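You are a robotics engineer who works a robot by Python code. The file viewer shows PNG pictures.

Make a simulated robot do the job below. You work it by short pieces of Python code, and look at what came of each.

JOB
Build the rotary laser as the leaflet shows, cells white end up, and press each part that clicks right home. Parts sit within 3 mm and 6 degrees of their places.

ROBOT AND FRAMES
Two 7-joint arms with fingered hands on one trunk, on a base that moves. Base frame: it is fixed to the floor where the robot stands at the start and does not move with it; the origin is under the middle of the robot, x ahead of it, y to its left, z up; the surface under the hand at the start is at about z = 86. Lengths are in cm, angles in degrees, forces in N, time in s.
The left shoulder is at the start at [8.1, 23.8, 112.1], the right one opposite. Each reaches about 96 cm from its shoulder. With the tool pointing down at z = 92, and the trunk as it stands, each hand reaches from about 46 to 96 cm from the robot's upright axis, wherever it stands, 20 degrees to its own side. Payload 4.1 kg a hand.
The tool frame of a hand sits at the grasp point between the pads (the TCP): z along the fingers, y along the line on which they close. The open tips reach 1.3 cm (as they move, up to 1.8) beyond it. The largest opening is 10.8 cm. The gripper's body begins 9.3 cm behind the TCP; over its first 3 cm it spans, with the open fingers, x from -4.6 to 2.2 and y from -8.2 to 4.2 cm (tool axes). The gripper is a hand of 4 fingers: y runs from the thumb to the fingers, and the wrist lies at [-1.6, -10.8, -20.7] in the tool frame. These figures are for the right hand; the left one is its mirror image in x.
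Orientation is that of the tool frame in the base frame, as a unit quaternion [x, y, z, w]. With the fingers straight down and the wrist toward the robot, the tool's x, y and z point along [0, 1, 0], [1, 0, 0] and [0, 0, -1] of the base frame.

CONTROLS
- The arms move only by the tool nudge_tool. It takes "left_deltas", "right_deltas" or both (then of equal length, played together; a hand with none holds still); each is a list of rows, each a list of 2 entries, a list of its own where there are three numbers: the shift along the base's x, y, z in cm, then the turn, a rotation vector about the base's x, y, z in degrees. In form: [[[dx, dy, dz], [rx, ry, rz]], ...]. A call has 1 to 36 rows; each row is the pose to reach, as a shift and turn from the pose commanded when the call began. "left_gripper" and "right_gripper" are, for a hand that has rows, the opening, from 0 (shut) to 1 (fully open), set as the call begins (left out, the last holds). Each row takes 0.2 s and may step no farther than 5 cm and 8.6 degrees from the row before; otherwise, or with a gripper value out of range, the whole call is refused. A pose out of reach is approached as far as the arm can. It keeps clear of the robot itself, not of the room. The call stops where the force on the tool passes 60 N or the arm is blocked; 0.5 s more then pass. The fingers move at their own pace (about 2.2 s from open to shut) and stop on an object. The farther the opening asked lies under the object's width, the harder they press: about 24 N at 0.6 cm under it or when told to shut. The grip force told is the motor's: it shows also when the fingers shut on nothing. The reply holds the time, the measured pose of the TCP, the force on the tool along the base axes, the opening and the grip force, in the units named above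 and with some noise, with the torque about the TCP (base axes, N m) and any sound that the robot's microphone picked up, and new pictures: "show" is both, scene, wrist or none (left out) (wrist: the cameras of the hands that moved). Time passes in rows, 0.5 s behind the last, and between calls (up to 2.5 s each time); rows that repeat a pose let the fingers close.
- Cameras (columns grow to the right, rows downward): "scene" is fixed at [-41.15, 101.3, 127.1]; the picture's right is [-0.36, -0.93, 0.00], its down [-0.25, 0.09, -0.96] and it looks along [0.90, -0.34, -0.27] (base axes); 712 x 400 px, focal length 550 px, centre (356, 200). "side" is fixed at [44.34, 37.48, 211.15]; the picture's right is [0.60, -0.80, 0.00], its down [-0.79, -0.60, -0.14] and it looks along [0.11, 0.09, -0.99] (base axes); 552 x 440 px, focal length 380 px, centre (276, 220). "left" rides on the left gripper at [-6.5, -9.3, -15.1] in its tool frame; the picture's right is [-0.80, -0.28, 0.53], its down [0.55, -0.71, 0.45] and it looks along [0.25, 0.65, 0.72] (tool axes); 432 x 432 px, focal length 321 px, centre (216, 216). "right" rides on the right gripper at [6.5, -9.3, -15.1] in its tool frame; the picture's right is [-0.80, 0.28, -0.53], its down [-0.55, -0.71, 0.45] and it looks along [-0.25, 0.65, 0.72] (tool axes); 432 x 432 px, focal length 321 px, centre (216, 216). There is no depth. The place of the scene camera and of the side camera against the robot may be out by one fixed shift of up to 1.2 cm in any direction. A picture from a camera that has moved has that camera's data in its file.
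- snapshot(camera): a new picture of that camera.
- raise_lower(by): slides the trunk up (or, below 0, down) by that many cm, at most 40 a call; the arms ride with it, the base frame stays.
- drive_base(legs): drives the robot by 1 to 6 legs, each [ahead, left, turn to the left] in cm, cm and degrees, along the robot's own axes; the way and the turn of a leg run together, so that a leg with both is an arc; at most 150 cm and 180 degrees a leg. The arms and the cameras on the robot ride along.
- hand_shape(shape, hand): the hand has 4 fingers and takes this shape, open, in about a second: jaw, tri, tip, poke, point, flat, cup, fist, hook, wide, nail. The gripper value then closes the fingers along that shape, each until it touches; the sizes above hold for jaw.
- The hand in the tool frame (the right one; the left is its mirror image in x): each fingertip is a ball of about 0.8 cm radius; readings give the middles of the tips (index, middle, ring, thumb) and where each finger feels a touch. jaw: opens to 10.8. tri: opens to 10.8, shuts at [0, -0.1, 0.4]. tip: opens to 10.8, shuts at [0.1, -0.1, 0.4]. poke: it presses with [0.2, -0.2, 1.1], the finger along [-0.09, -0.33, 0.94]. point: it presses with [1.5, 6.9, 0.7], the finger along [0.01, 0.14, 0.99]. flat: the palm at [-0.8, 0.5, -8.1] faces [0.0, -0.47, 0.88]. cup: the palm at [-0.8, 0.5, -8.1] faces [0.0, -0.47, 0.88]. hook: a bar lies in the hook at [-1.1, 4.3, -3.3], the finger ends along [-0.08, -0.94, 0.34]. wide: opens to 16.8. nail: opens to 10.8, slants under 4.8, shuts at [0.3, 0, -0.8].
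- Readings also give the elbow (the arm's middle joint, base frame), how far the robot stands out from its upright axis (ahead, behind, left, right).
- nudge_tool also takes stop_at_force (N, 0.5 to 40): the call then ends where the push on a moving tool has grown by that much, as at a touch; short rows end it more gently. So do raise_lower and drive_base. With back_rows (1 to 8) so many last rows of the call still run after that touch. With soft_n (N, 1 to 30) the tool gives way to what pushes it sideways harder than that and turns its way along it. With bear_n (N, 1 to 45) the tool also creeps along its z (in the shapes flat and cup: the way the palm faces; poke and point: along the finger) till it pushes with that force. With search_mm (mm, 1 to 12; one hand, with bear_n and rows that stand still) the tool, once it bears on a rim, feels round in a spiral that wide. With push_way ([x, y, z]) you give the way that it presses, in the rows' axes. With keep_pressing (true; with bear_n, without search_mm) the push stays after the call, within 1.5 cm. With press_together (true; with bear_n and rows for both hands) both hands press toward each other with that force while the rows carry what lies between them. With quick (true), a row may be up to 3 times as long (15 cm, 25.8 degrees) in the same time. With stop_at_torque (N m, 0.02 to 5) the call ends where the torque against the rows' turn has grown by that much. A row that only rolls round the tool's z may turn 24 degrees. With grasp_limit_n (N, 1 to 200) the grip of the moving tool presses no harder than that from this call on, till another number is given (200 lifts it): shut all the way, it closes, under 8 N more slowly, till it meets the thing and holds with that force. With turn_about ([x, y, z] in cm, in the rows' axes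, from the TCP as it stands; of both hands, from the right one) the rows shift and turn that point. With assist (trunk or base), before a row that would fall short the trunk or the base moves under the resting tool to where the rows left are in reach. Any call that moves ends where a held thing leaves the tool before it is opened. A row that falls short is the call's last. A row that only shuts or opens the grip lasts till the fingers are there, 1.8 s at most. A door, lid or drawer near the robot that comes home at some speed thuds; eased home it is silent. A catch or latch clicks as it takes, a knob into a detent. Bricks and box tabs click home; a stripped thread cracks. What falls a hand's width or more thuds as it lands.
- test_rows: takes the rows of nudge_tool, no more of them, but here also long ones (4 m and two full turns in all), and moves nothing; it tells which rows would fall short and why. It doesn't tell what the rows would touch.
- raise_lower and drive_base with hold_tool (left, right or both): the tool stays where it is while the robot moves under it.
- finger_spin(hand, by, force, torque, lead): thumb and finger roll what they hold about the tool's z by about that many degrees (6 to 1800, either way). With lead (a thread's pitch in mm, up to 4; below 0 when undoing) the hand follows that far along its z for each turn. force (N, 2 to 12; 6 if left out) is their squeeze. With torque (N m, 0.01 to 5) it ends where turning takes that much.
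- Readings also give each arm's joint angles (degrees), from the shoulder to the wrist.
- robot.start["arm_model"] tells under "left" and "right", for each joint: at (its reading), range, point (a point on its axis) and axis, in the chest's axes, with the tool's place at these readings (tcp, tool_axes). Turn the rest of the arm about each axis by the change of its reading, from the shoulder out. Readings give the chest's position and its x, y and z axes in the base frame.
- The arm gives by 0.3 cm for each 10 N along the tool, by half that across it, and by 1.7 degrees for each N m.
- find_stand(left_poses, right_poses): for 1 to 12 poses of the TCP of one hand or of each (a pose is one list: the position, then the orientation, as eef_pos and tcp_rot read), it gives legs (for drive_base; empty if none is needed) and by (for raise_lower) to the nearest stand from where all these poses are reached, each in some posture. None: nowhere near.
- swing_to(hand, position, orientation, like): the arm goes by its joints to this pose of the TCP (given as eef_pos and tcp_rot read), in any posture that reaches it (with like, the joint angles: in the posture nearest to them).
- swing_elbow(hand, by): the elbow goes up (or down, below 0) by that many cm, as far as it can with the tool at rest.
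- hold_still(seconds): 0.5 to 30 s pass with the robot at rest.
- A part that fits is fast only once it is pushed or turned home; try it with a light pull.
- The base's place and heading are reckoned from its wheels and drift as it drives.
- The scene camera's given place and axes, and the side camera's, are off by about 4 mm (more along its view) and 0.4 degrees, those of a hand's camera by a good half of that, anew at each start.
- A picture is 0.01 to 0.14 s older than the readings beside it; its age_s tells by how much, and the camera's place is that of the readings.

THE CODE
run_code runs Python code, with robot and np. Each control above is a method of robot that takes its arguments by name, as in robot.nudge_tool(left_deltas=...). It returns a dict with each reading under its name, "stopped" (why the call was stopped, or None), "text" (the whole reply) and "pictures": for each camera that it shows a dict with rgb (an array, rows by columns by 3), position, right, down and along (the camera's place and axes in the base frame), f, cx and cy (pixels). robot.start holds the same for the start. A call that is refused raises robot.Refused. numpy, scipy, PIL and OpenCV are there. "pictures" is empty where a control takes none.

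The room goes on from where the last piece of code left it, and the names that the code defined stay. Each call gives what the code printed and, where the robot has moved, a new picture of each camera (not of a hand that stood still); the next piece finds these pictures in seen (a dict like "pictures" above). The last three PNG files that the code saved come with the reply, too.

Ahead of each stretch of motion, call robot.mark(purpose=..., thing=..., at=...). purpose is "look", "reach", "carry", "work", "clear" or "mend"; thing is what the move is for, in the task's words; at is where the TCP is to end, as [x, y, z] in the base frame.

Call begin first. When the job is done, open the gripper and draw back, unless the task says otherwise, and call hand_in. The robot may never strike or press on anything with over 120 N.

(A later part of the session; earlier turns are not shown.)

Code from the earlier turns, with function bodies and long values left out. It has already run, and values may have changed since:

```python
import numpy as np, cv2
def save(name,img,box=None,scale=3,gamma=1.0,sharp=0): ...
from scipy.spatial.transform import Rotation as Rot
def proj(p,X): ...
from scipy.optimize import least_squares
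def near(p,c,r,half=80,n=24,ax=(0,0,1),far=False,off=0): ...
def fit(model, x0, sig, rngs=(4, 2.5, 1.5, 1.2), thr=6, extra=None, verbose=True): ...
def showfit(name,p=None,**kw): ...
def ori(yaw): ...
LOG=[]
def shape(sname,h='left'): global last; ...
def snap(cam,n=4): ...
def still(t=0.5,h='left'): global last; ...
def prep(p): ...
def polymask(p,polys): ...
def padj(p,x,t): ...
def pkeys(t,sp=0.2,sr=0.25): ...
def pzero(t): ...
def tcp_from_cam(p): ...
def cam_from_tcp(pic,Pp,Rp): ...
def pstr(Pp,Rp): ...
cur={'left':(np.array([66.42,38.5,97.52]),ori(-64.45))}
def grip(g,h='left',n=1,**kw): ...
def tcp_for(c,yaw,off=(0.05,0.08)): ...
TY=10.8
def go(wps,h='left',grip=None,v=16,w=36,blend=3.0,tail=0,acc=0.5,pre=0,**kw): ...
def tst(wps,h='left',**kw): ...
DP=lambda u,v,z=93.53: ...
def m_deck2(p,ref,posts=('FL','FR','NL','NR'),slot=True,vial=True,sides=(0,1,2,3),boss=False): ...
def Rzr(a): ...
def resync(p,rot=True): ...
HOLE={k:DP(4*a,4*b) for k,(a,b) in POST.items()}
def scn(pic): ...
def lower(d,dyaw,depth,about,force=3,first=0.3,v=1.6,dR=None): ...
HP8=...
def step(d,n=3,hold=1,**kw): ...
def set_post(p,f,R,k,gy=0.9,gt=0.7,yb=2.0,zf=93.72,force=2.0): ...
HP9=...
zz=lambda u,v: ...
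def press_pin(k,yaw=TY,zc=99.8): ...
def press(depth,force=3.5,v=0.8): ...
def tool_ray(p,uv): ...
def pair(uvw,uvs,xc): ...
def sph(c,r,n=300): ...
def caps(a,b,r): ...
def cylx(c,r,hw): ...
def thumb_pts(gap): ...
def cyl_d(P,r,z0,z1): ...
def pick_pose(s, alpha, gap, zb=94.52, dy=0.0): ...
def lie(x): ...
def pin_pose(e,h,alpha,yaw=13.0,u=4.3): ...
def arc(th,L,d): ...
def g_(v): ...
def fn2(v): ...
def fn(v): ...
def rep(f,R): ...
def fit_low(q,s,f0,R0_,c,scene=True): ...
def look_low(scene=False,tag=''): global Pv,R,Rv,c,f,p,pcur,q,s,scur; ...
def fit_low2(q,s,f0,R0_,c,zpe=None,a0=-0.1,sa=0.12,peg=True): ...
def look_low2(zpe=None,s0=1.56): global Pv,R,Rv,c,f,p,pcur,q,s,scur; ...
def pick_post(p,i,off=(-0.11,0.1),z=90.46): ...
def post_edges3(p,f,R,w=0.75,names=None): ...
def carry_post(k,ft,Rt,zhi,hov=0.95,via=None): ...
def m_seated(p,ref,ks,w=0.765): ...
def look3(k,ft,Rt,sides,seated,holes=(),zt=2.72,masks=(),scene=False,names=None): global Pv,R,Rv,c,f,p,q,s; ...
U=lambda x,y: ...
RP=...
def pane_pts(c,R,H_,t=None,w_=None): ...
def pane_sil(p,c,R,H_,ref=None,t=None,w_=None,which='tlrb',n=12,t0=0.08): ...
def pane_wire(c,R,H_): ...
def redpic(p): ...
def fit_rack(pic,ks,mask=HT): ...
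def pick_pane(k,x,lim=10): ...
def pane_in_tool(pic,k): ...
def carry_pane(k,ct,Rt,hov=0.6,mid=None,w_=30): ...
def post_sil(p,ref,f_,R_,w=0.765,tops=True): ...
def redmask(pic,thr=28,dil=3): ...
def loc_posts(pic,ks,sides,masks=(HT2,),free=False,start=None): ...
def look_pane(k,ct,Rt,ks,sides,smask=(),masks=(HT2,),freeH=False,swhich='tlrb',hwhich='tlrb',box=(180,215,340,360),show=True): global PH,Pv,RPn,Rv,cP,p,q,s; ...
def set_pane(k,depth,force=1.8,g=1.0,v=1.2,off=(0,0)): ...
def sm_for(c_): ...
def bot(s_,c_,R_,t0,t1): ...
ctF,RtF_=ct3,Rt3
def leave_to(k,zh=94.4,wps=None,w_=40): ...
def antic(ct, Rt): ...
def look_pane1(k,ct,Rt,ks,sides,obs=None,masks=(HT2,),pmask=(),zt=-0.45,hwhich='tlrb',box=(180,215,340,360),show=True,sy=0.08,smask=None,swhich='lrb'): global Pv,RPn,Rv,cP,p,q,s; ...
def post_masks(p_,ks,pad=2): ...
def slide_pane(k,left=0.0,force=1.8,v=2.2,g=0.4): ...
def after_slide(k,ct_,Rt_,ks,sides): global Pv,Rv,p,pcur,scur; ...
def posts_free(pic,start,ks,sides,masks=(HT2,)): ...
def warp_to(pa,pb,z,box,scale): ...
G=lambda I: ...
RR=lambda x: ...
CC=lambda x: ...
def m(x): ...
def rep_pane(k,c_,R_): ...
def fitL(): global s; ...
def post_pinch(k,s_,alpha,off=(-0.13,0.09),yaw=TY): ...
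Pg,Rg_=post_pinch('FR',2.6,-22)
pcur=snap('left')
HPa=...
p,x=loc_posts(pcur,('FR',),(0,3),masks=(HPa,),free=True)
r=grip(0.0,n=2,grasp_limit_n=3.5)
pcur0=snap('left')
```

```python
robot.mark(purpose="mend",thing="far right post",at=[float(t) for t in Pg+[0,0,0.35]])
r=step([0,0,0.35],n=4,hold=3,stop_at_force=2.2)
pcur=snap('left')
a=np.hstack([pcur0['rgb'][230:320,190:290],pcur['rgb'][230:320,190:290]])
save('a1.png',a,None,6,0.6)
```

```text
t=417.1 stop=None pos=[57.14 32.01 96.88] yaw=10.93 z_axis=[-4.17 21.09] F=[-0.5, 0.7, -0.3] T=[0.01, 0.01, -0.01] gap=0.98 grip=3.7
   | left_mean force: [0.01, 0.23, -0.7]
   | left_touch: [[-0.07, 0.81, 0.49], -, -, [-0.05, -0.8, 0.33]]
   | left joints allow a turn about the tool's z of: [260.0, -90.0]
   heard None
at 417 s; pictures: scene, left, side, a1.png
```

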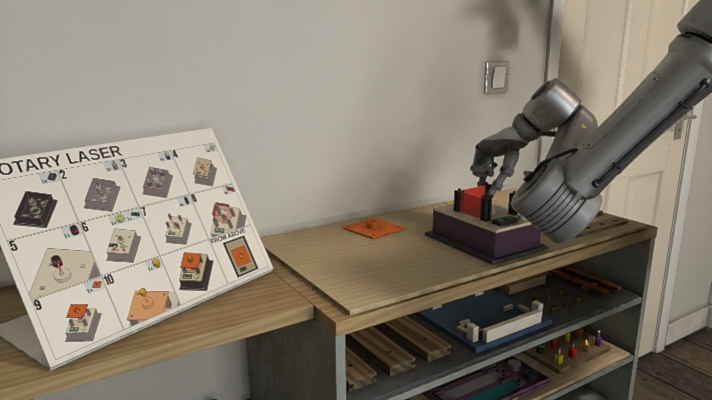

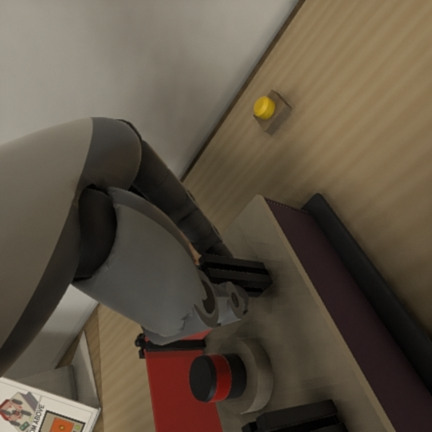

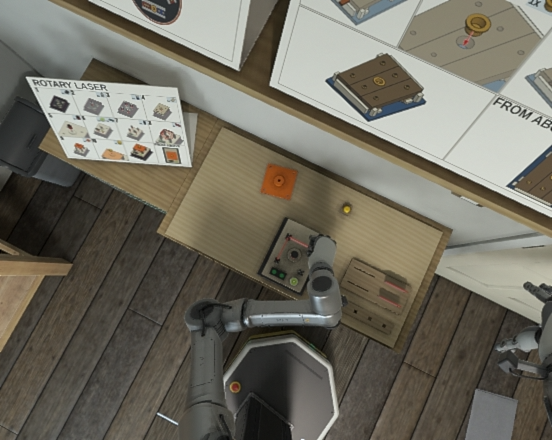

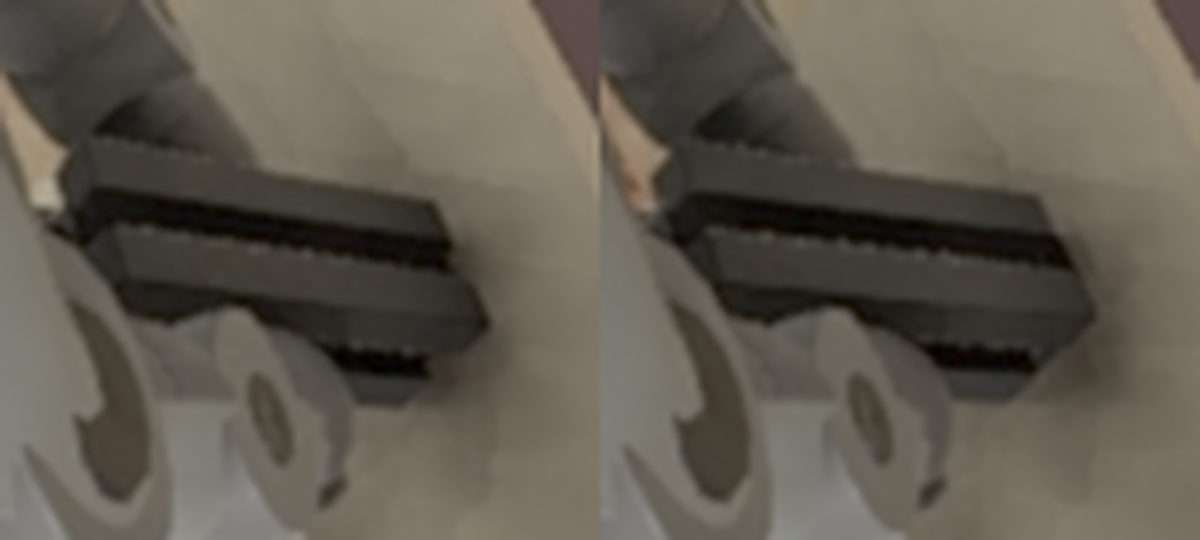

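```python
HPb=[(0,140),(95,115),(135,118),(150,140),(190,180),(215,225),(235,258),(275,260),(278,285),(260,300),(250,320),(222,335),(165,350),(140,345),(75,295),(0,375)]
def loc_deck(pic,start,masks,sides=(0,3),ks=('NR',),pri=(0.2,0.03)):
    prep(pic);polymask(pic,list(masks));pic['mask']=pic['mask']|redmask(pic);p0=cam_from_tcp(pic,*start)
    def m(x):
        p_=padj(p0,x,'K');o=m_deck2(p_,p0,posts=(),vial=False,slot=False,sides=sides,boss=False)
        o+=[near(p0,DP(0,0,97.15),1.14,80,14,far=True)] and []
        return o
    x=fit(m,pzero('K'),pkeys('K',*pri),rngs=(4,2.5,1.5,1.2),thr=4);p_=padj(p0,x,'K');print(pstr(*tcp_from_cam(p_)));return p_
Pv0,Rv0=tcp_from_cam(p)
# track the features of the deck and table between the two pictures
g0=cv2.cvtColor(np.uint8(np.clip(pcur0['rgb'],0,255)),cv2.COLOR_RGB2GRAY);g1=cv2.cvtColor(np.uint8(np.clip(pcur['rgb'],0,255)),cv2.COLOR_RGB2GRAY)
W=np.array([DP(9.5,-6.5,93.5),[74.89,30.26,89.4],DP(0,0,97.1),HOLE['NR']+[0,0,0.2],HOLE['FL']+[0,0,4.6],DP(10.2,-7.2,87.7)])
uv0=proj(p,W).astype(np.float32)
uv1,st_,er=cv2.calcOpticalFlowPyrLK(g0,g1,uv0[:,None],None,winSize=(25,25),maxLevel=2)
print(uv0,uv1[:,0]-uv0,st_.T)
def fn(v):
    q_=cam_from_tcp(pcur,Pv0+v[:3],Rot.from_rotvec(np.radians(v[3:]))*Rv0);return np.r_[((proj(q_,W)-uv1[:,0])/0.2).ravel(),v[3:]/0.1]
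so=least_squares(fn,np.zeros(6),loss='soft_l1');print(np.round(so.x,3),np.round(so.fun*0.2,2))
```

```text
[[252.98 193.24]
 [255.65 105.79]
 [195.21 379.7 ]
 [322.66 427.88]
 [137.28 343.71]
 [308.07 199.16]] [[ 3.88  0.74]
 [ 2.74  0.87]
 [ 5.41 -0.31]
 [ 4.71 -1.99]
 [ 4.87 -0.49]
 [ 2.88  0.2 ]] [[1 1 1 1 1 1]]
[-0.02  0.03  0.33  0.03  0.03  0.03] [-0.15 -0.07 -0.06  0.01 -0.   -0.7   0.09  0.21  0.05 -0.05 -0.    0.29  0.07  0.06  0.06]
at 417 s; pictures: none, as the robot has not moved
```

```python
robot.mark(purpose="mend",thing="far right post",at=[float(t) for t in Pg-[0,0,0.1]])
r=lower((0.02,-0.05),0,0.52,cur['left'][0],force=4,first=0.15,v=0.8)
print(r.get('heard'),r['stopped'])
```

```text
t=418.4 stop=None pos=[57.05 31.79 96.56] yaw=10.93 z_axis=[-4.17 21.09] F=[1.1, -0.4, 2.3] T=[0.03, 0.02, 0.03] gap=0.97 grip=3.1
   | left_touch: [[-0.1, 0.85, 0.46], -, -, [-0.02, -0.76, 0.25]]
   | left joints allow a turn about the tool's z of: [260.0, -100.0]
   | heard: snap
went down 0.32 snap
snap None
at 418 s; pictures: scene, left, side
```

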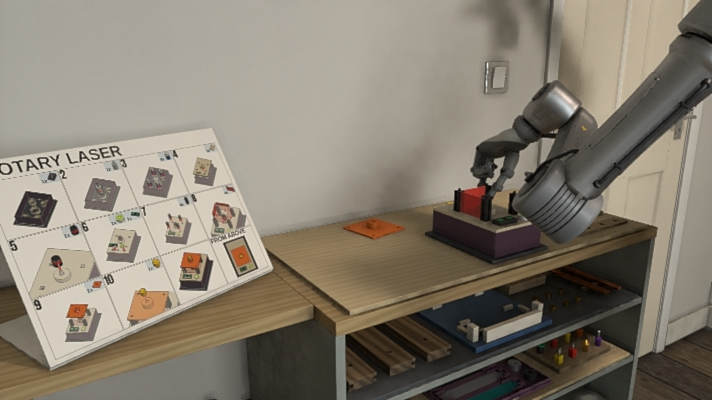

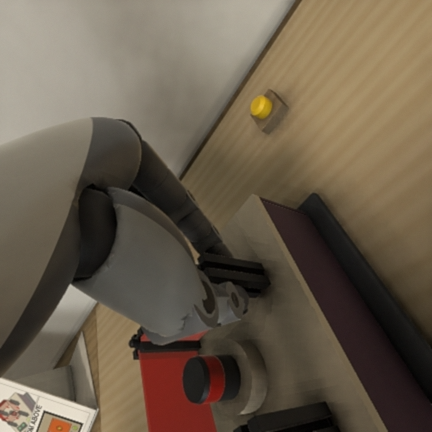

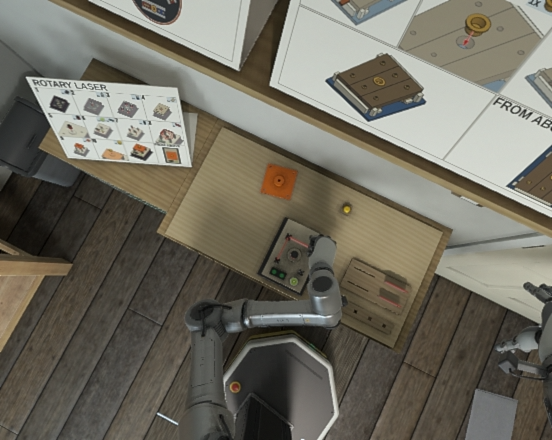

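```python
r=still(0.7);print(r.get('heard'))
```

```text
t=419.1 stop=None pos=[57.06 31.81 96.52] yaw=10.93 z_axis=[-4.17 21.09] F=[0.9, 0.8, 2.5] T=[0.02, -0.03, -0.04] gap=0.97 grip=3.6
   | left_mean force: [0.37, 0.59, 2.52]
   | left_touch: [[-0.16, 0.78, 0.55], -, -, [0.01, -0.8, 0.28]]
None
at 419 s; pictures: scene, side
```

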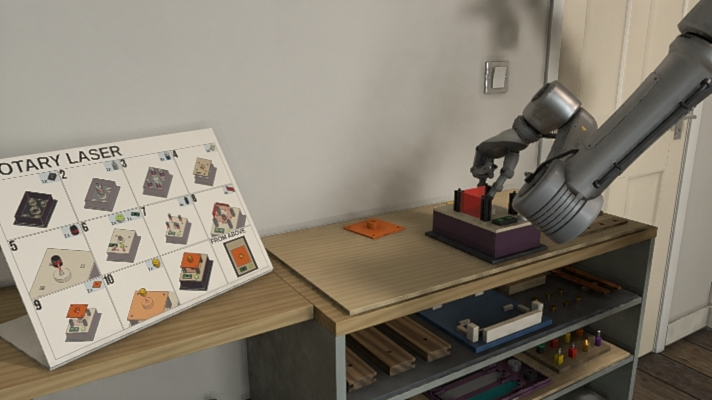

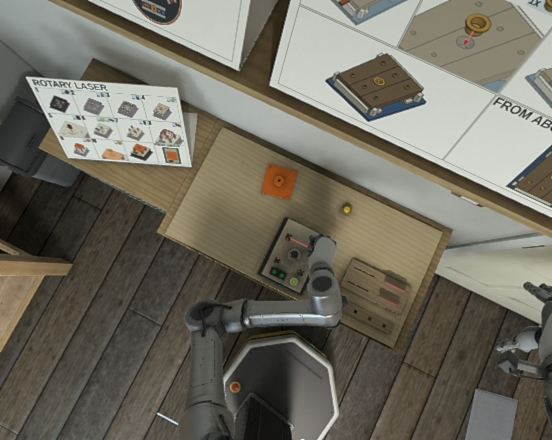

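```python
robot.mark(purpose="clear",thing="far right post",at=[57.02,31.83,100.6])
r=step([0.015,0.025,-0.2],n=4,hold=2,grip=2.3)
print(r.get('left_touch'),r['left_fingertips'])
```

```text
t=421.2 stop=None pos=[57.31 31.78 96.21] yaw=10.93 z_axis=[-4.17 21.09] F=[0.8, -0.4, -0.7] T=[0.03, -0.01, 0.0] gap=2.47 grip=0.1
   | left_mean force: [0.41, 0.28, 0.07]
   | left joints allow a turn about the tool's z of: [260.0, -100.0]
   heard None
None [[-0.03, 1.78, 0.44], [0.86, -0.34, -5.21], [2.75, -0.82, -5.93], [0.08, -1.97, 0.31]]
at 421 s; pictures: scene, left, side
```

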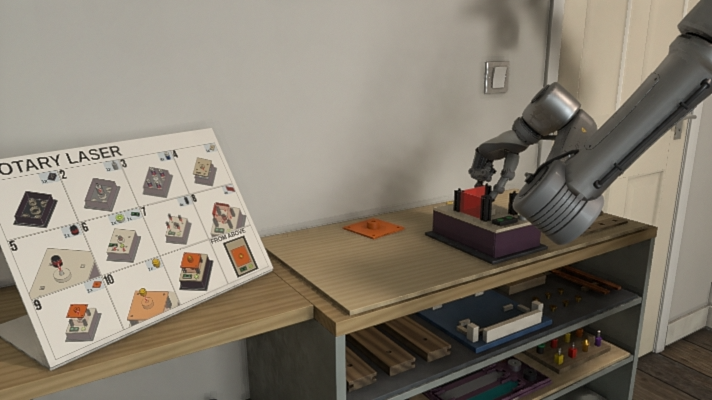

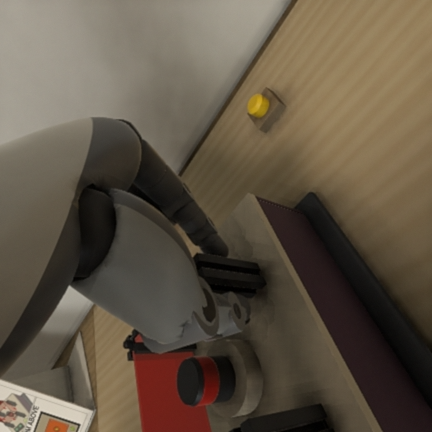

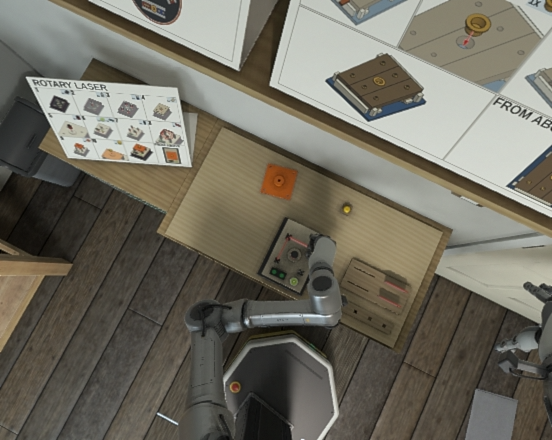

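```python
Pc,Rc=cur['left']
r=go([((Pc[0]-0.02,Pc[1]-0.02,100.4),None)],v=4,acc=0.6);print(r.get('heard'),r.get('left_touch'))
if not (r.get('heard') or r['stopped'] or r.get('left_touch')):
    T=tcp_for([*RP['NR'],94.4],TY,off=(0.02,0.0))
    robot.mark(purpose="reach",thing="red pane",at=[float(T[0]),float(T[1]),91.0])
    wp=[((57.2,27,101.6),None),((T[0]-0.3,T[1]+5.0,100.5),ori(TY))]
    tst(wp)
    r=go(wp,v=15,w=30,blend=2.5,acc=0.6);print(r.get('heard'))
    shape('tri')
    r=go([((T[0]-0.1,T[1]+1.0,98.0),ori(TY)),(T,None)],grip=2.0,v=5,blend=2.0,acc=0.5,tail=3);print(r.get('heard'))
    pcur=snap('left');save('a1.png',pcur['rgb'],None,2.3)
```

```text
t=423.4 stop=None pos=[ 57.2   31.91 100.49] yaw=10.93 z_axis=[-4.17 21.09] F=[0.4, 0.1, 0.0] T=[0.03, 0.02, 0.02] gap=2.47 grip=0.0
   | left joints allow a turn about the tool's z of: [260.0, -90.0]
None None
9 every row is in reach
t=426.9 stop=None pos=[ 58.97   7.71 100.59] yaw=10.96 z_axis=[-0.41  0.04] F=[-0.4, -0.2, 0.3] T=[-0.01, -0.03, -0.01] gap=2.47 grip=0.0
   | left joints allow a turn about the tool's z of: [260.0, -30.0]
None
t=427.8 stop=None pos=[ 58.96   7.7  100.59] yaw=10.96 z_axis=[-0.34  0.13] F=[1.1, 0.2, -0.2] T=[0.0, 0.0, -0.03] gap=10.28 grip=0.0
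[[-0.86, 6.15, 0.37], [1.04, 5.53, 0.42], [2.75, -0.82, -5.93], [0.75, -6.14, 0.16]]
t=430.8 stop=None pos=[59.24  2.75 94.4 ] yaw=10.96 z_axis=[-0.34  0.13] F=[0.2, 1.2, 0.0] T=[-0.01, -0.02, -0.01] gap=2.11 grip=0.2
   | left_mean force: [-0.23, -0.21, 0.01]
   | left joints allow a turn about the tool's z of: [260.0, -40.0]
None
at 431 s; pictures: scene, left, side, a1.png
```

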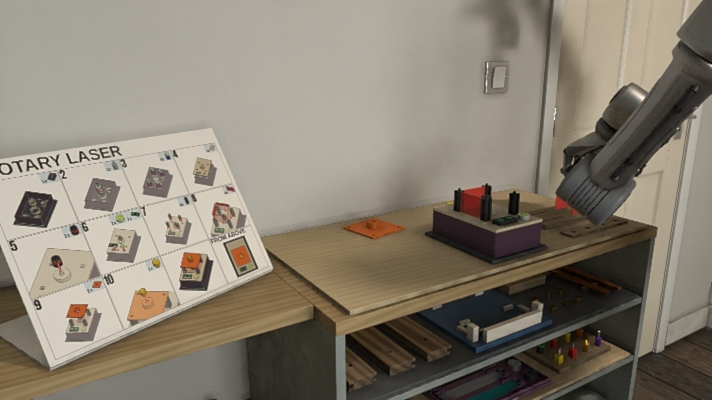

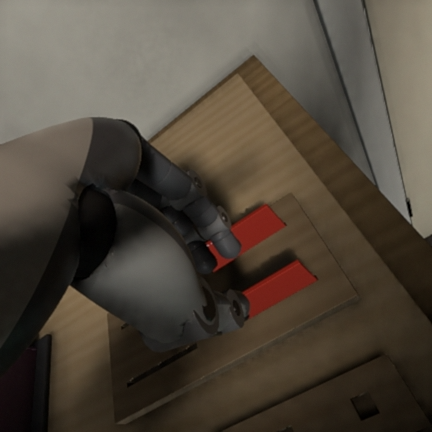

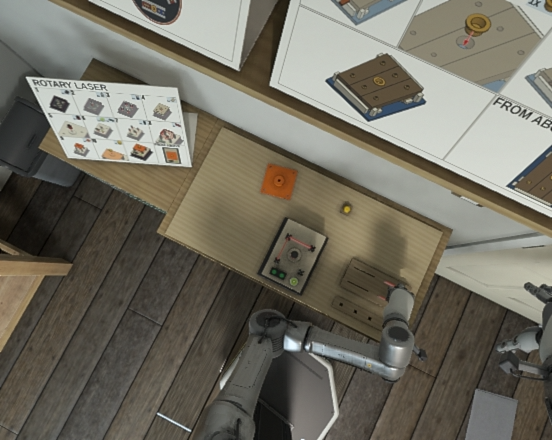

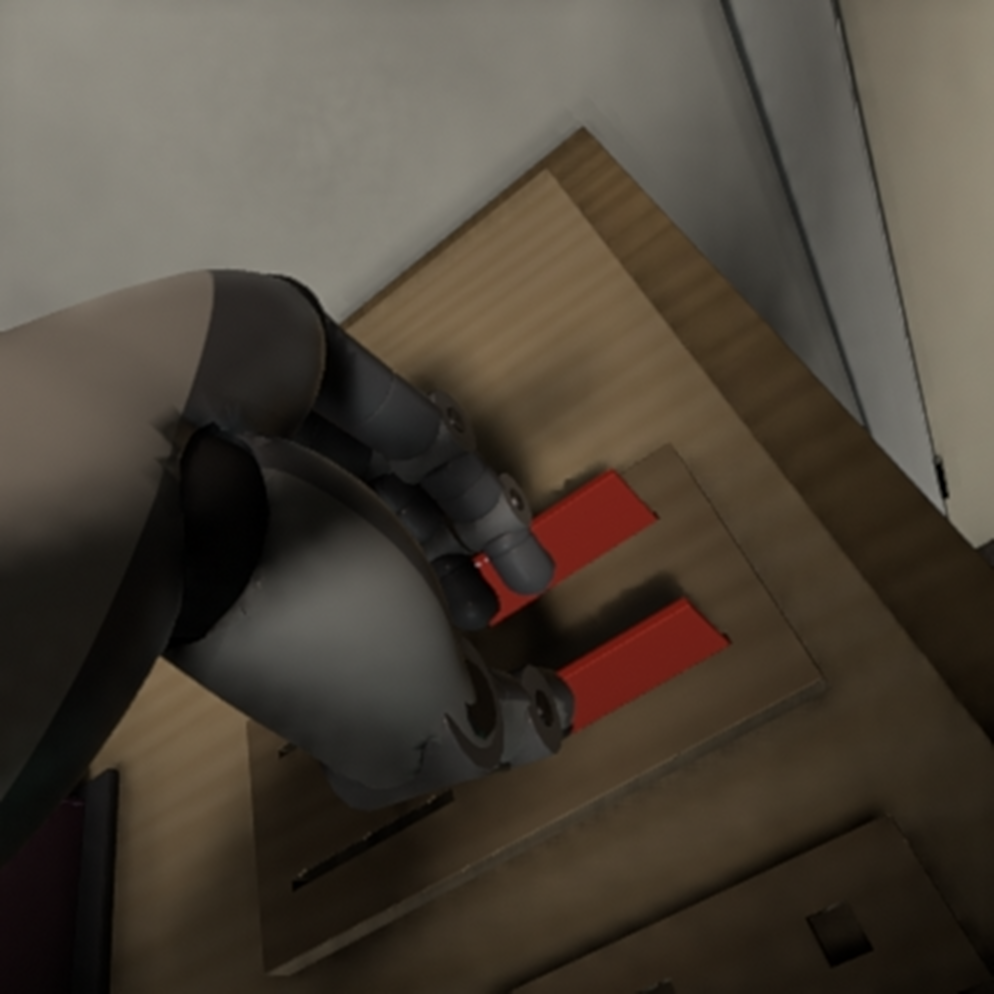

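```python
x,q=fit_rack(pcur,('NR','FR'))
showfit('a.png',box=(190,180,340,340),scale=6.5,gamma=0.7)
scur=snap('scene');save('b.png',scur['rgb'],(420,170,560,270),7,0.7)
```

```text
z=91.473(0.043) zr=88.196(0.045) NRx=59.024(0.023) NRy=2.293(0.012) NRw=10.704(0.220) NRt=1.362(0.509) FRx=63.852(0.037) FRy=3.209(0.014) FRw=11.303(0.355) FRt=0.847(0.778)
n 83 med|r| 0.04
a.png box (190, 180, 340, 340) scale 6.5
at 431 s; pictures: a.png, b.png
```

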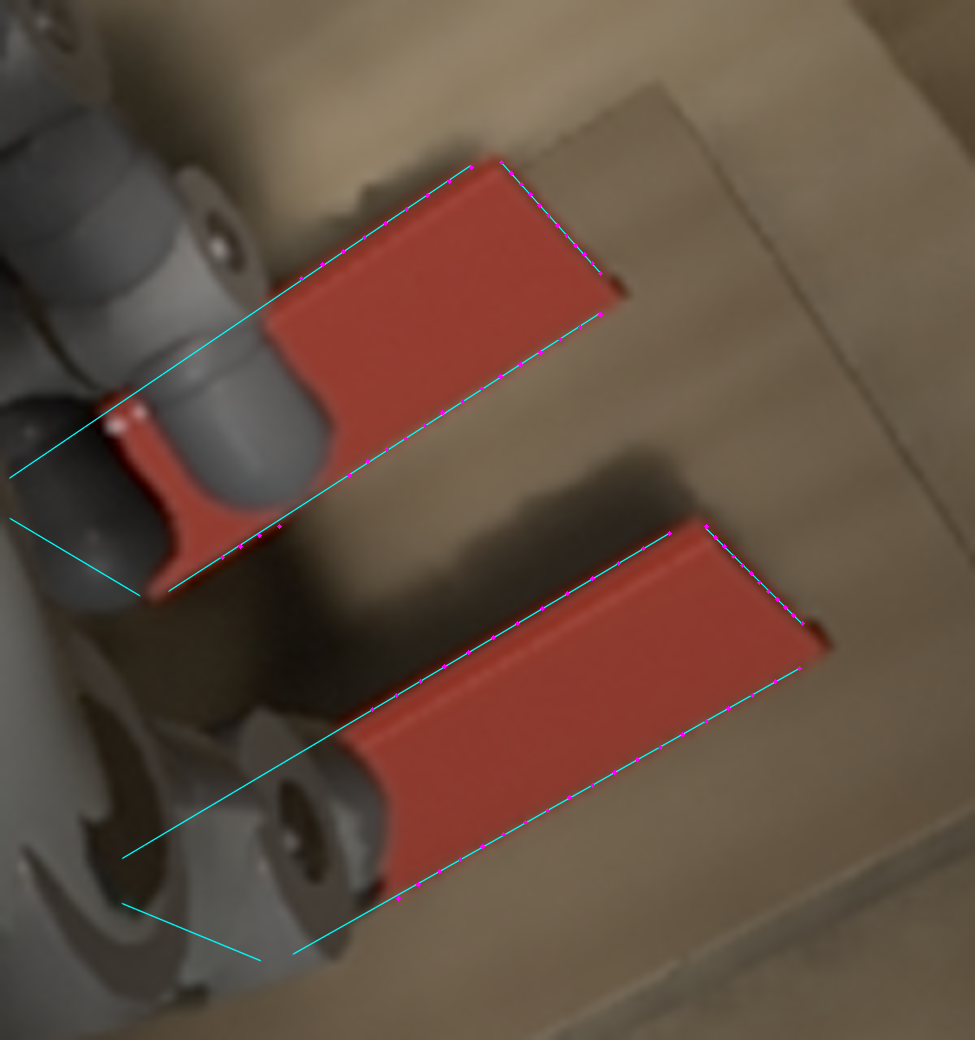

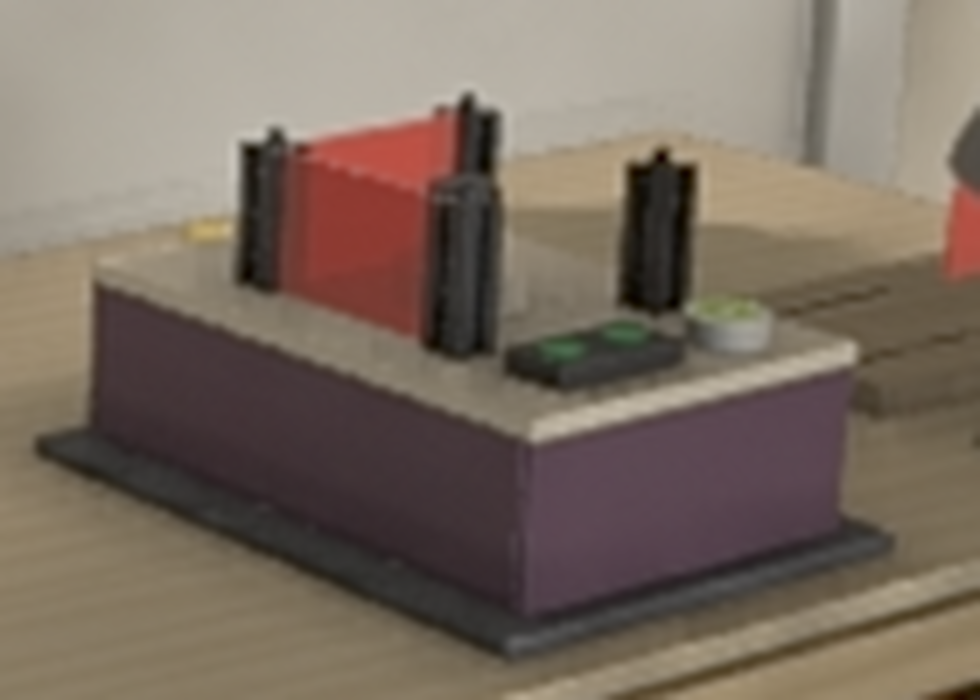

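```python
r=pick_pane('NR',x)
r=still(0.5)
pcur=snap('left')
ct,Rt=pane_in_tool(pcur,'NR')
showfit('a.png',box=(190,200,340,340),scale=6.5,gamma=0.7)
```

```text
t=432.2 stop=None pos=[59.17  2.37 90.99] yaw=10.96 z_axis=[-0.34  0.13] F=[-0.4, -0.5, 0.7] T=[0.0, 0.01, 0.01] gap=2.11 grip=0.0
   | left joints allow a turn about the tool's z of: [260.0, -50.0]
t=433.9 stop=None pos=[59.19  2.39 91.  ] yaw=10.96 z_axis=[-0.34  0.13] F=[0.0, -0.3, -0.1] T=[0.01, -0.01, -0.02] gap=0.0 grip=10.5
   | left_mean force: [0.17, -0.02, 0.27]
   | left_touch: [[-0.89, -0.04, 0.4], [0.92, -0.03, 0.45], -, [-0.07, -0.35, 0.38]]
   | left joints allow a turn about the tool's z of: [260.0, -50.0]
[[-0.95, 0.56, 0.34], [0.94, 0.52, 0.34], [2.71, -0.8, -6.43], [-0.1, -0.92, 0.26]] [('left_touch', [[-0.89, -0.04, 0.4], [0.92, -0.03, 0.45], None, [-0.07, -0.35, 0.38]])]
t=434.4 stop=None pos=[59.19  2.4  91.  ] yaw=10.96 z_axis=[-0.34  0.13] F=[0.8, 0.7, 0.8] T=[-0.02, 0.01, -0.05] gap=0.0 grip=10.0
   | left_mean force: [0.65, 0.28, -0.25]
   | left_touch: [[-0.85, -0.04, 0.41], [0.87, 0.0, 0.51], -, [-0.06, -0.32, 0.23]]
z=91.454(0.045) zr=88.213(0.047) NRx=58.956(0.032) NRy=2.262(0.014) NRw=10.997(0.385) NRt=-0.232(0.644)
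n 33 med|r| 0.06
top middle in tool [ 0.   -0.08 -0.43] up [  0.19  -0.54 -57.3 ] normal [ 0.04 57.3  -0.54]
a.png box (190, 200, 340, 340) scale 6.5
at 434 s; pictures: scene, left, side, a.png
```

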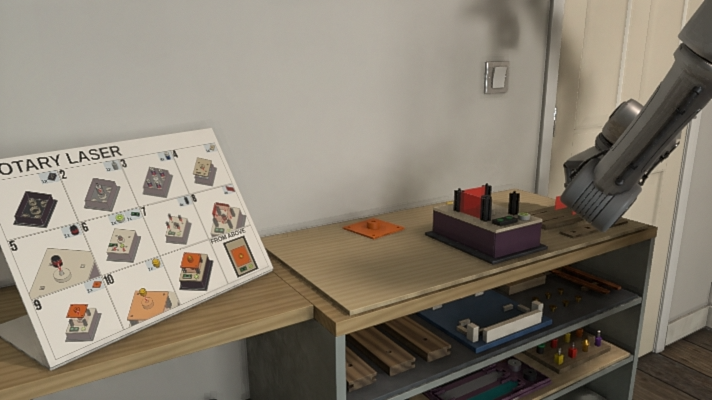

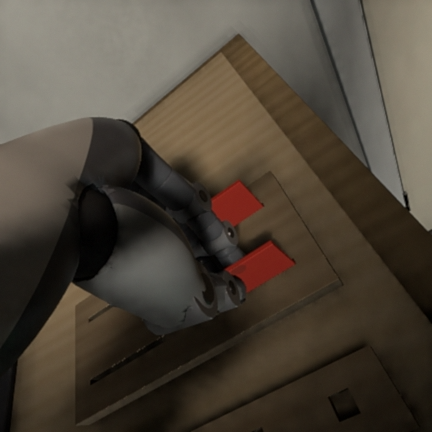

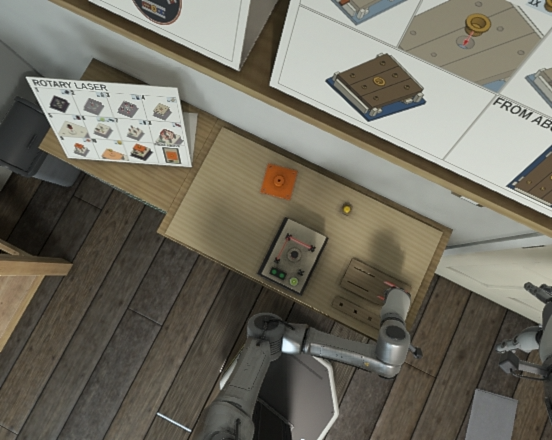

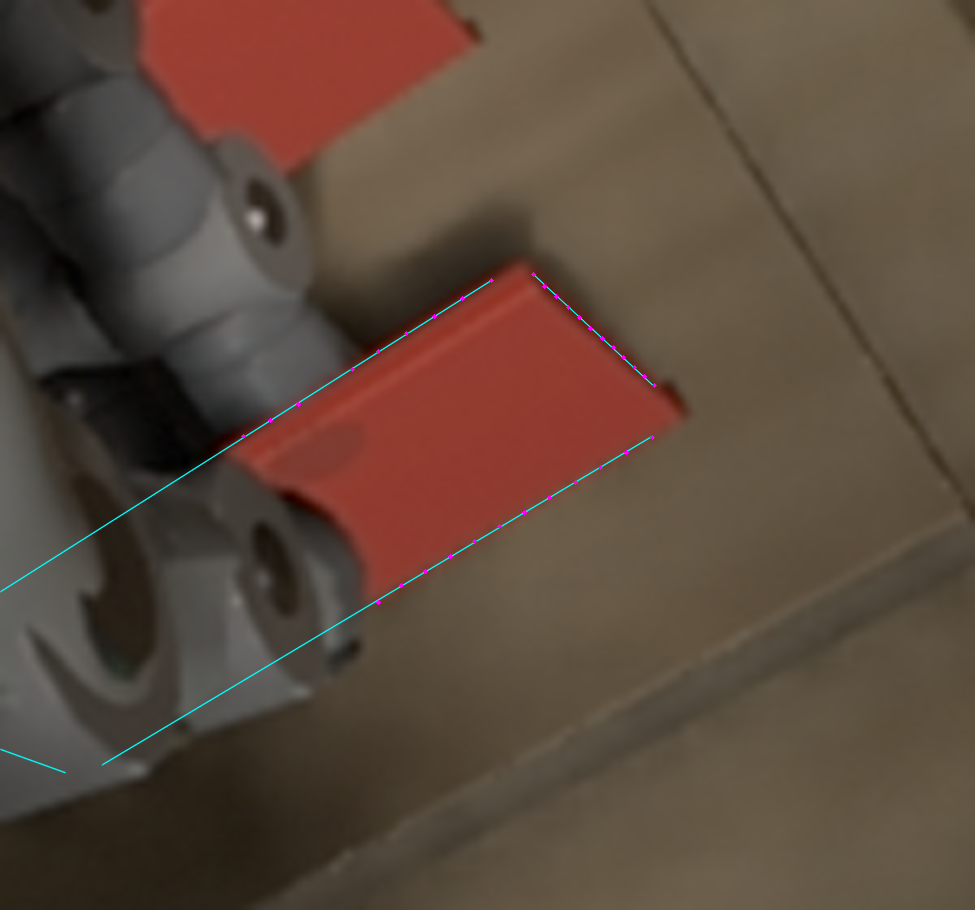

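```python
for r_ in LOG[-45:]:
    t_=r_.get('left_touch')
    if t_ and t_[1] is not None: print(round(r_['time'],1) if 'time' in r_ else '',np.round(r_['left_eef_pos'],1) if 'left_eef_pos' in r_ else '',t_,r_['left_fingertips'][0],r_['left_fingertips'][1],r_['left_fingertips'][3])
print(list(LOG[-1].keys()))
print(RtF_.apply([0,0,57.3]),RtF_.apply([57.3,0,0]))
```

```text
[57.3 12.8 90.8] [[-0.88, 0.17, 0.45], [0.91, 0.1, 0.44], None, [-0.06, -0.18, 0.27]] [-0.89, 0.57, 0.44] [0.86, 0.79, 0.4] [-0.09, -0.91, 0.3]
 [57.4 12.9 92.4] [[-0.86, 0.05, 0.42], [0.94, -0.05, 0.33], None, [-0.18, -0.28, 0.27]] [-0.89, 0.57, 0.44] [0.81, 0.55, 0.42] [-0.09, -0.91, 0.3]
 [ 56.4  35.8 102.4] [[-0.84, 0.0, 0.44], [0.91, 0.12, 0.28], None, [-0.14, -0.31, 0.42]] [-0.89, 0.57, 0.44] [0.81, 0.55, 0.42] [-0.09, -0.91, 0.3]
 [ 56.6  36.  101.3] [[-0.9, -0.01, 0.39], [0.89, 0.08, 0.35], None, [-0.01, -0.34, 0.32]] [-0.89, 0.57, 0.44] [0.81, 0.55, 0.42] [-0.09, -0.91, 0.3]
 [56.4 36.  97.5] [[-0.88, 0.03, 0.43], [0.93, -0.01, 0.28], None, [-0.2, -0.19, 0.4]] [-0.89, 0.57, 0.44] [0.81, 0.55, 0.42] [-0.09, -0.91, 0.3]
 [56.5 36.  97.4] [[-0.87, 0.04, 0.35], [1.02, 0.08, 0.26], None, [-0.11, -0.28, 0.28]] [-0.89, 0.57, 0.44] [1.03, 0.62, 0.35] [-0.09, -0.91, 0.3]
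 [62.2 13.5 90.9] [[-0.89, 0.11, 0.47], [0.96, 0.12, 0.44], None, [-0.1, -0.22, 0.35]] [-0.93, 0.7, 0.28] [0.98, 0.54, 0.35] [-0.05, -0.83, 0.31]
 [62.2 13.7 92.6] [[-0.92, 0.19, 0.39], [0.88, 0.03, 0.41], None, [0.01, -0.18, 0.3]] [-0.92, 0.78, 0.37] [1.03, 0.52, 0.4] [-0.05, -0.83, 0.31]
 [ 53.2  31.1 102.6] [[-0.99, 0.18, 0.37], [0.93, -0.12, 0.41], None, [-0.04, -0.18, 0.32]] [-0.87, 0.7, 0.45] [1.03, 0.52, 0.4] [-0.05, -0.83, 0.31]
 [ 53.2  30.9 102.2] [[-1.0, 0.23, 0.41], [0.92, -0.02, 0.41], None, [0.01, -0.24, 0.26]] [-0.94, 0.83, 0.41] [1.03, 0.52, 0.4] [-0.05, -0.83, 0.31]
 [ 53.2  30.9 101.3] [[-1.02, 0.17, 0.34], [0.96, -0.07, 0.41], None, [0.01, -0.22, 0.31]] [-0.94, 0.83, 0.41] [1.03, 0.52, 0.4] [-0.05, -0.83, 0.31]
 [53.3 30.7 99.9] [[-1.01, 0.13, 0.36], [0.94, -0.04, 0.46], None, [-0.02, -0.23, 0.28]] [-0.94, 0.83, 0.41] [1.03, 0.52, 0.4] [-0.05, -0.83, 0.31]
 [53.3 30.7 99.8] [[-0.87, 0.15, 0.25], [0.99, -0.01, 0.43], None, [0.02, -0.21, 0.44]] [-0.87, 0.75, 0.48] [1.03, 0.52, 0.4] [-0.05, -0.83, 0.31]
 [ 53.2  31.  102.9] [[-1.08, 0.2, 0.42], [1.01, -0.09, 0.36], None, [0.03, -0.19, 0.44]] [-1.06, 0.72, 0.41] [1.03, 0.52, 0.4] [-0.09, -0.96, 0.29]
 [ 51.8  38.8 102.5] [[-1.07, 0.2, 0.4], [0.92, -0.1, 0.29], None, [0.01, -0.34, 0.47]] [-0.89, 0.65, 0.43] [0.96, 0.38, 0.29] [-0.09, -0.96, 0.29]
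 [ 51.7  38.8 102.2] [[-0.96, 0.1, 0.29], [0.82, -0.14, 0.34], None, [-0.02, -0.28, 0.48]] [-0.89, 0.65, 0.43] [0.84, 0.54, 0.48] [-0.09, -0.96, 0.29]
 [ 51.6  38.8 101.2] [[-0.89, 0.14, 0.44], [0.81, -0.13, 0.28], None, [0.09, -0.31, 0.46]] [-1.0, 0.73, 0.41] [0.84, 0.54, 0.48] [-0.09, -0.96, 0.29]
 [59.2  2.4 91. ] [[-0.89, -0.04, 0.4], [0.92, -0.03, 0.45], None, [-0.07, -0.35, 0.38]] [-0.95, 0.56, 0.34] [0.94, 0.52, 0.34] [-0.1, -0.92, 0.26]
['stopped', 'text', 't', 'left_eef_pos', 'left_tcp_rot', 'left_force', 'left_mean force', 'left_torque', 'left_finger_gap', 'left_grip_force', 'left_shape', 'left_fingertips', 'left_touch', 'left_joint angles', 'left_elbow', 'right_eef_pos', 'right_tcp_rot', 'right_force', 'right_mean force', 'right_torque', 'right_finger_gap', 'right_grip_force', 'right_shape', 'right_fingertips', 'right_joint angles', 'right_elbow', "left joints allow a turn about the tool's z of", 'trunk travel left (down, up)', 'robot x, y, heading', 'stands out', 'chest position', 'chest axes', 'pictures']
[ -0.87   5.7  -57.01] [ 0.1  57.02  5.7 ]
at 434 s; pictures: none, as the robot has not moved
```

```python
ca,Ra=antic(ct,Rt)
r=carry_pane('R',ca,Ra,hov=0.6,mid=ori(TY-30))
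print(r.get('heard'),r.get('left_touch'))
pcur=snap('left',6);scur=snap('scene',6)
save('a1.png',pcur['rgb'],(160,200,360,400),5,0.7)
save('a2.png',scur['rgb'],(450,140,550,240),9,0.7)
```

```text
16 every row is in reach
t=435.7 stop=None pos=[59.16  2.42 92.63] yaw=10.96 z_axis=[-0.32 -0.03] F=[0.6, 0.4, 0.2] T=[-0.02, -0.01, -0.02] gap=0.12 grip=10.4
   | left_touch: [[-1.0, 0.12, 0.36], [1.02, -0.12, 0.35], -, [-0.07, -0.35, 0.29]]
   | left joints allow a turn about the tool's z of: [260.0, -40.0]
t=441.2 stop=None pos=[ 53.26  31.05 102.69] yaw=-79.07 z_axis=[ 0.19 -4.35] F=[-0.4, -0.1, 0.4] T=[0.0, 0.0, 0.01] gap=0.04 grip=9.8
   | left_touch: [[-0.91, 0.02, 0.39], [0.92, -0.1, 0.42], -, [-0.05, -0.31, 0.29]]
   | left joints allow a turn about the tool's z of: [160.0, -120.0]
None [[-0.91, 0.02, 0.39], [0.92, -0.1, 0.42], None, [-0.05, -0.31, 0.29]]
at 441 s; pictures: scene, left, side, a1.png, a2.png
```

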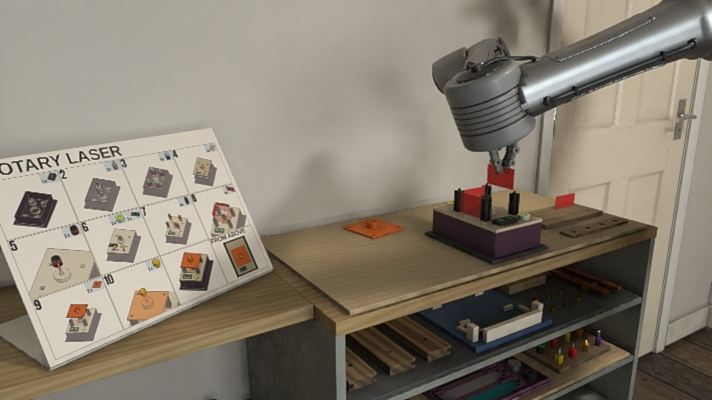

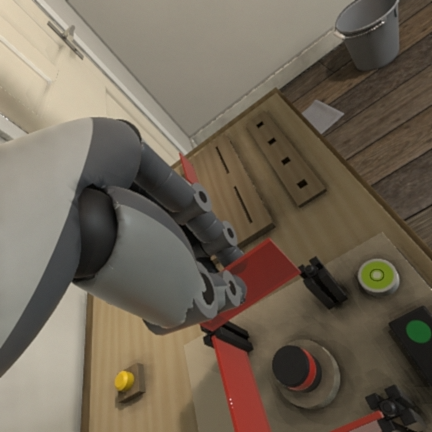

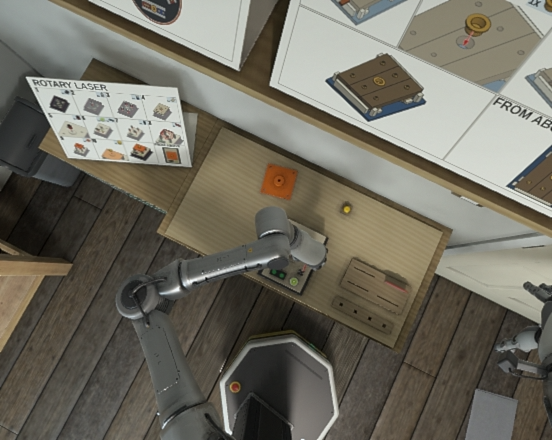

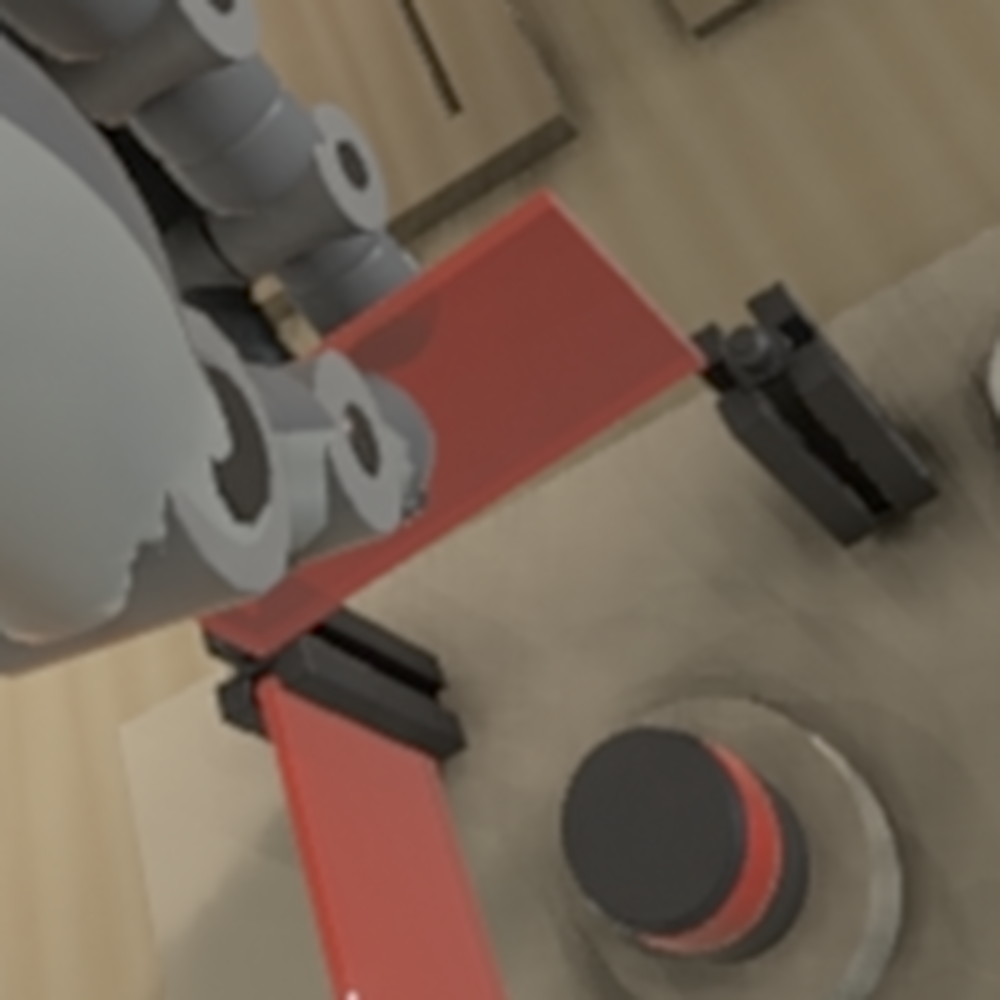

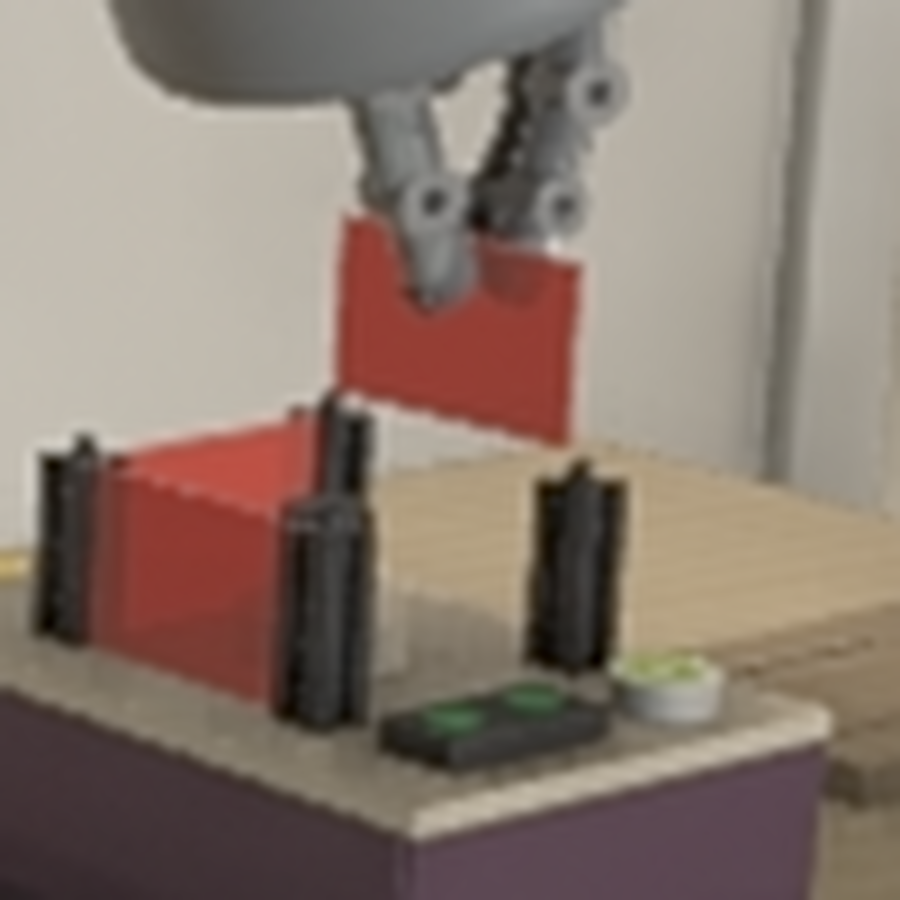

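```python
sm=[[(491,158),(505,158),(504,176),(494,176)],[(503,160),(514,160),(513,169),(503,167)],[(481,183),(492,183.5),(492,200),(481,200)]]
pm=[[(208,334),(222,334),(260,400),(225,400)]]
obs=[((1,-1,0),(269.6,238.0)),((-1,-1,1),(300.6,273.0)),((-1,1,1),(212.4,331.6))]
ct1,Rt1=look_pane1('R',ca,Ra,('FR','NR','NL'),(0,2,3),obs=obs,pmask=pm,smask=sm,sy=0.15,swhich='tlrb')
```

```text
Kx=-0.062(0.023) Ky=0.352(0.033) Kz=0.063(0.030) Ka=-0.342(0.096) Kb=-0.182(0.064) Kc=-0.134(0.050)
n 102 med|r| 0.17
vision TCP [ 53.14  31.29 102.76] yaw=-79.21 zax=[ 0.36 -4.69] | cur [ 53.18  31.05 102.62] yaw=-79.07 zax=[ 0.19 -4.35]
c.png box (150, 130, 432, 432) scale 3.4
[-0.1 -0.1 -0.   0.1  0.  -0.1]
x=53.110(0.012) y=31.374(0.022) z=103.191(0.028) ra=0.526(0.185) rb=0.440(0.208) rc=-0.194(0.190) su=0.016(0.018) sv=-0.001(0.024) sb=0.071(0.023)
n 104 med|r| 0.1
bottom + [-0.48  0.03  0.78]
bottom - [0.03 0.05 0.7 ]
top mid [-0.27 -0.02  5.14]
rot in slot frame (pitch,swing,yaw) [ 0.69 -0.59  4.24] top in tool [-0.02 -0.05 -0.43] up in tool [-1.24  4.11]
a.png box (180, 215, 340, 360) scale 6.25
b.png box (np.int64(471), np.int64(156), np.int64(531), np.int64(206)) scale 16
at 441 s; pictures: c.png, a.png, b.png
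```

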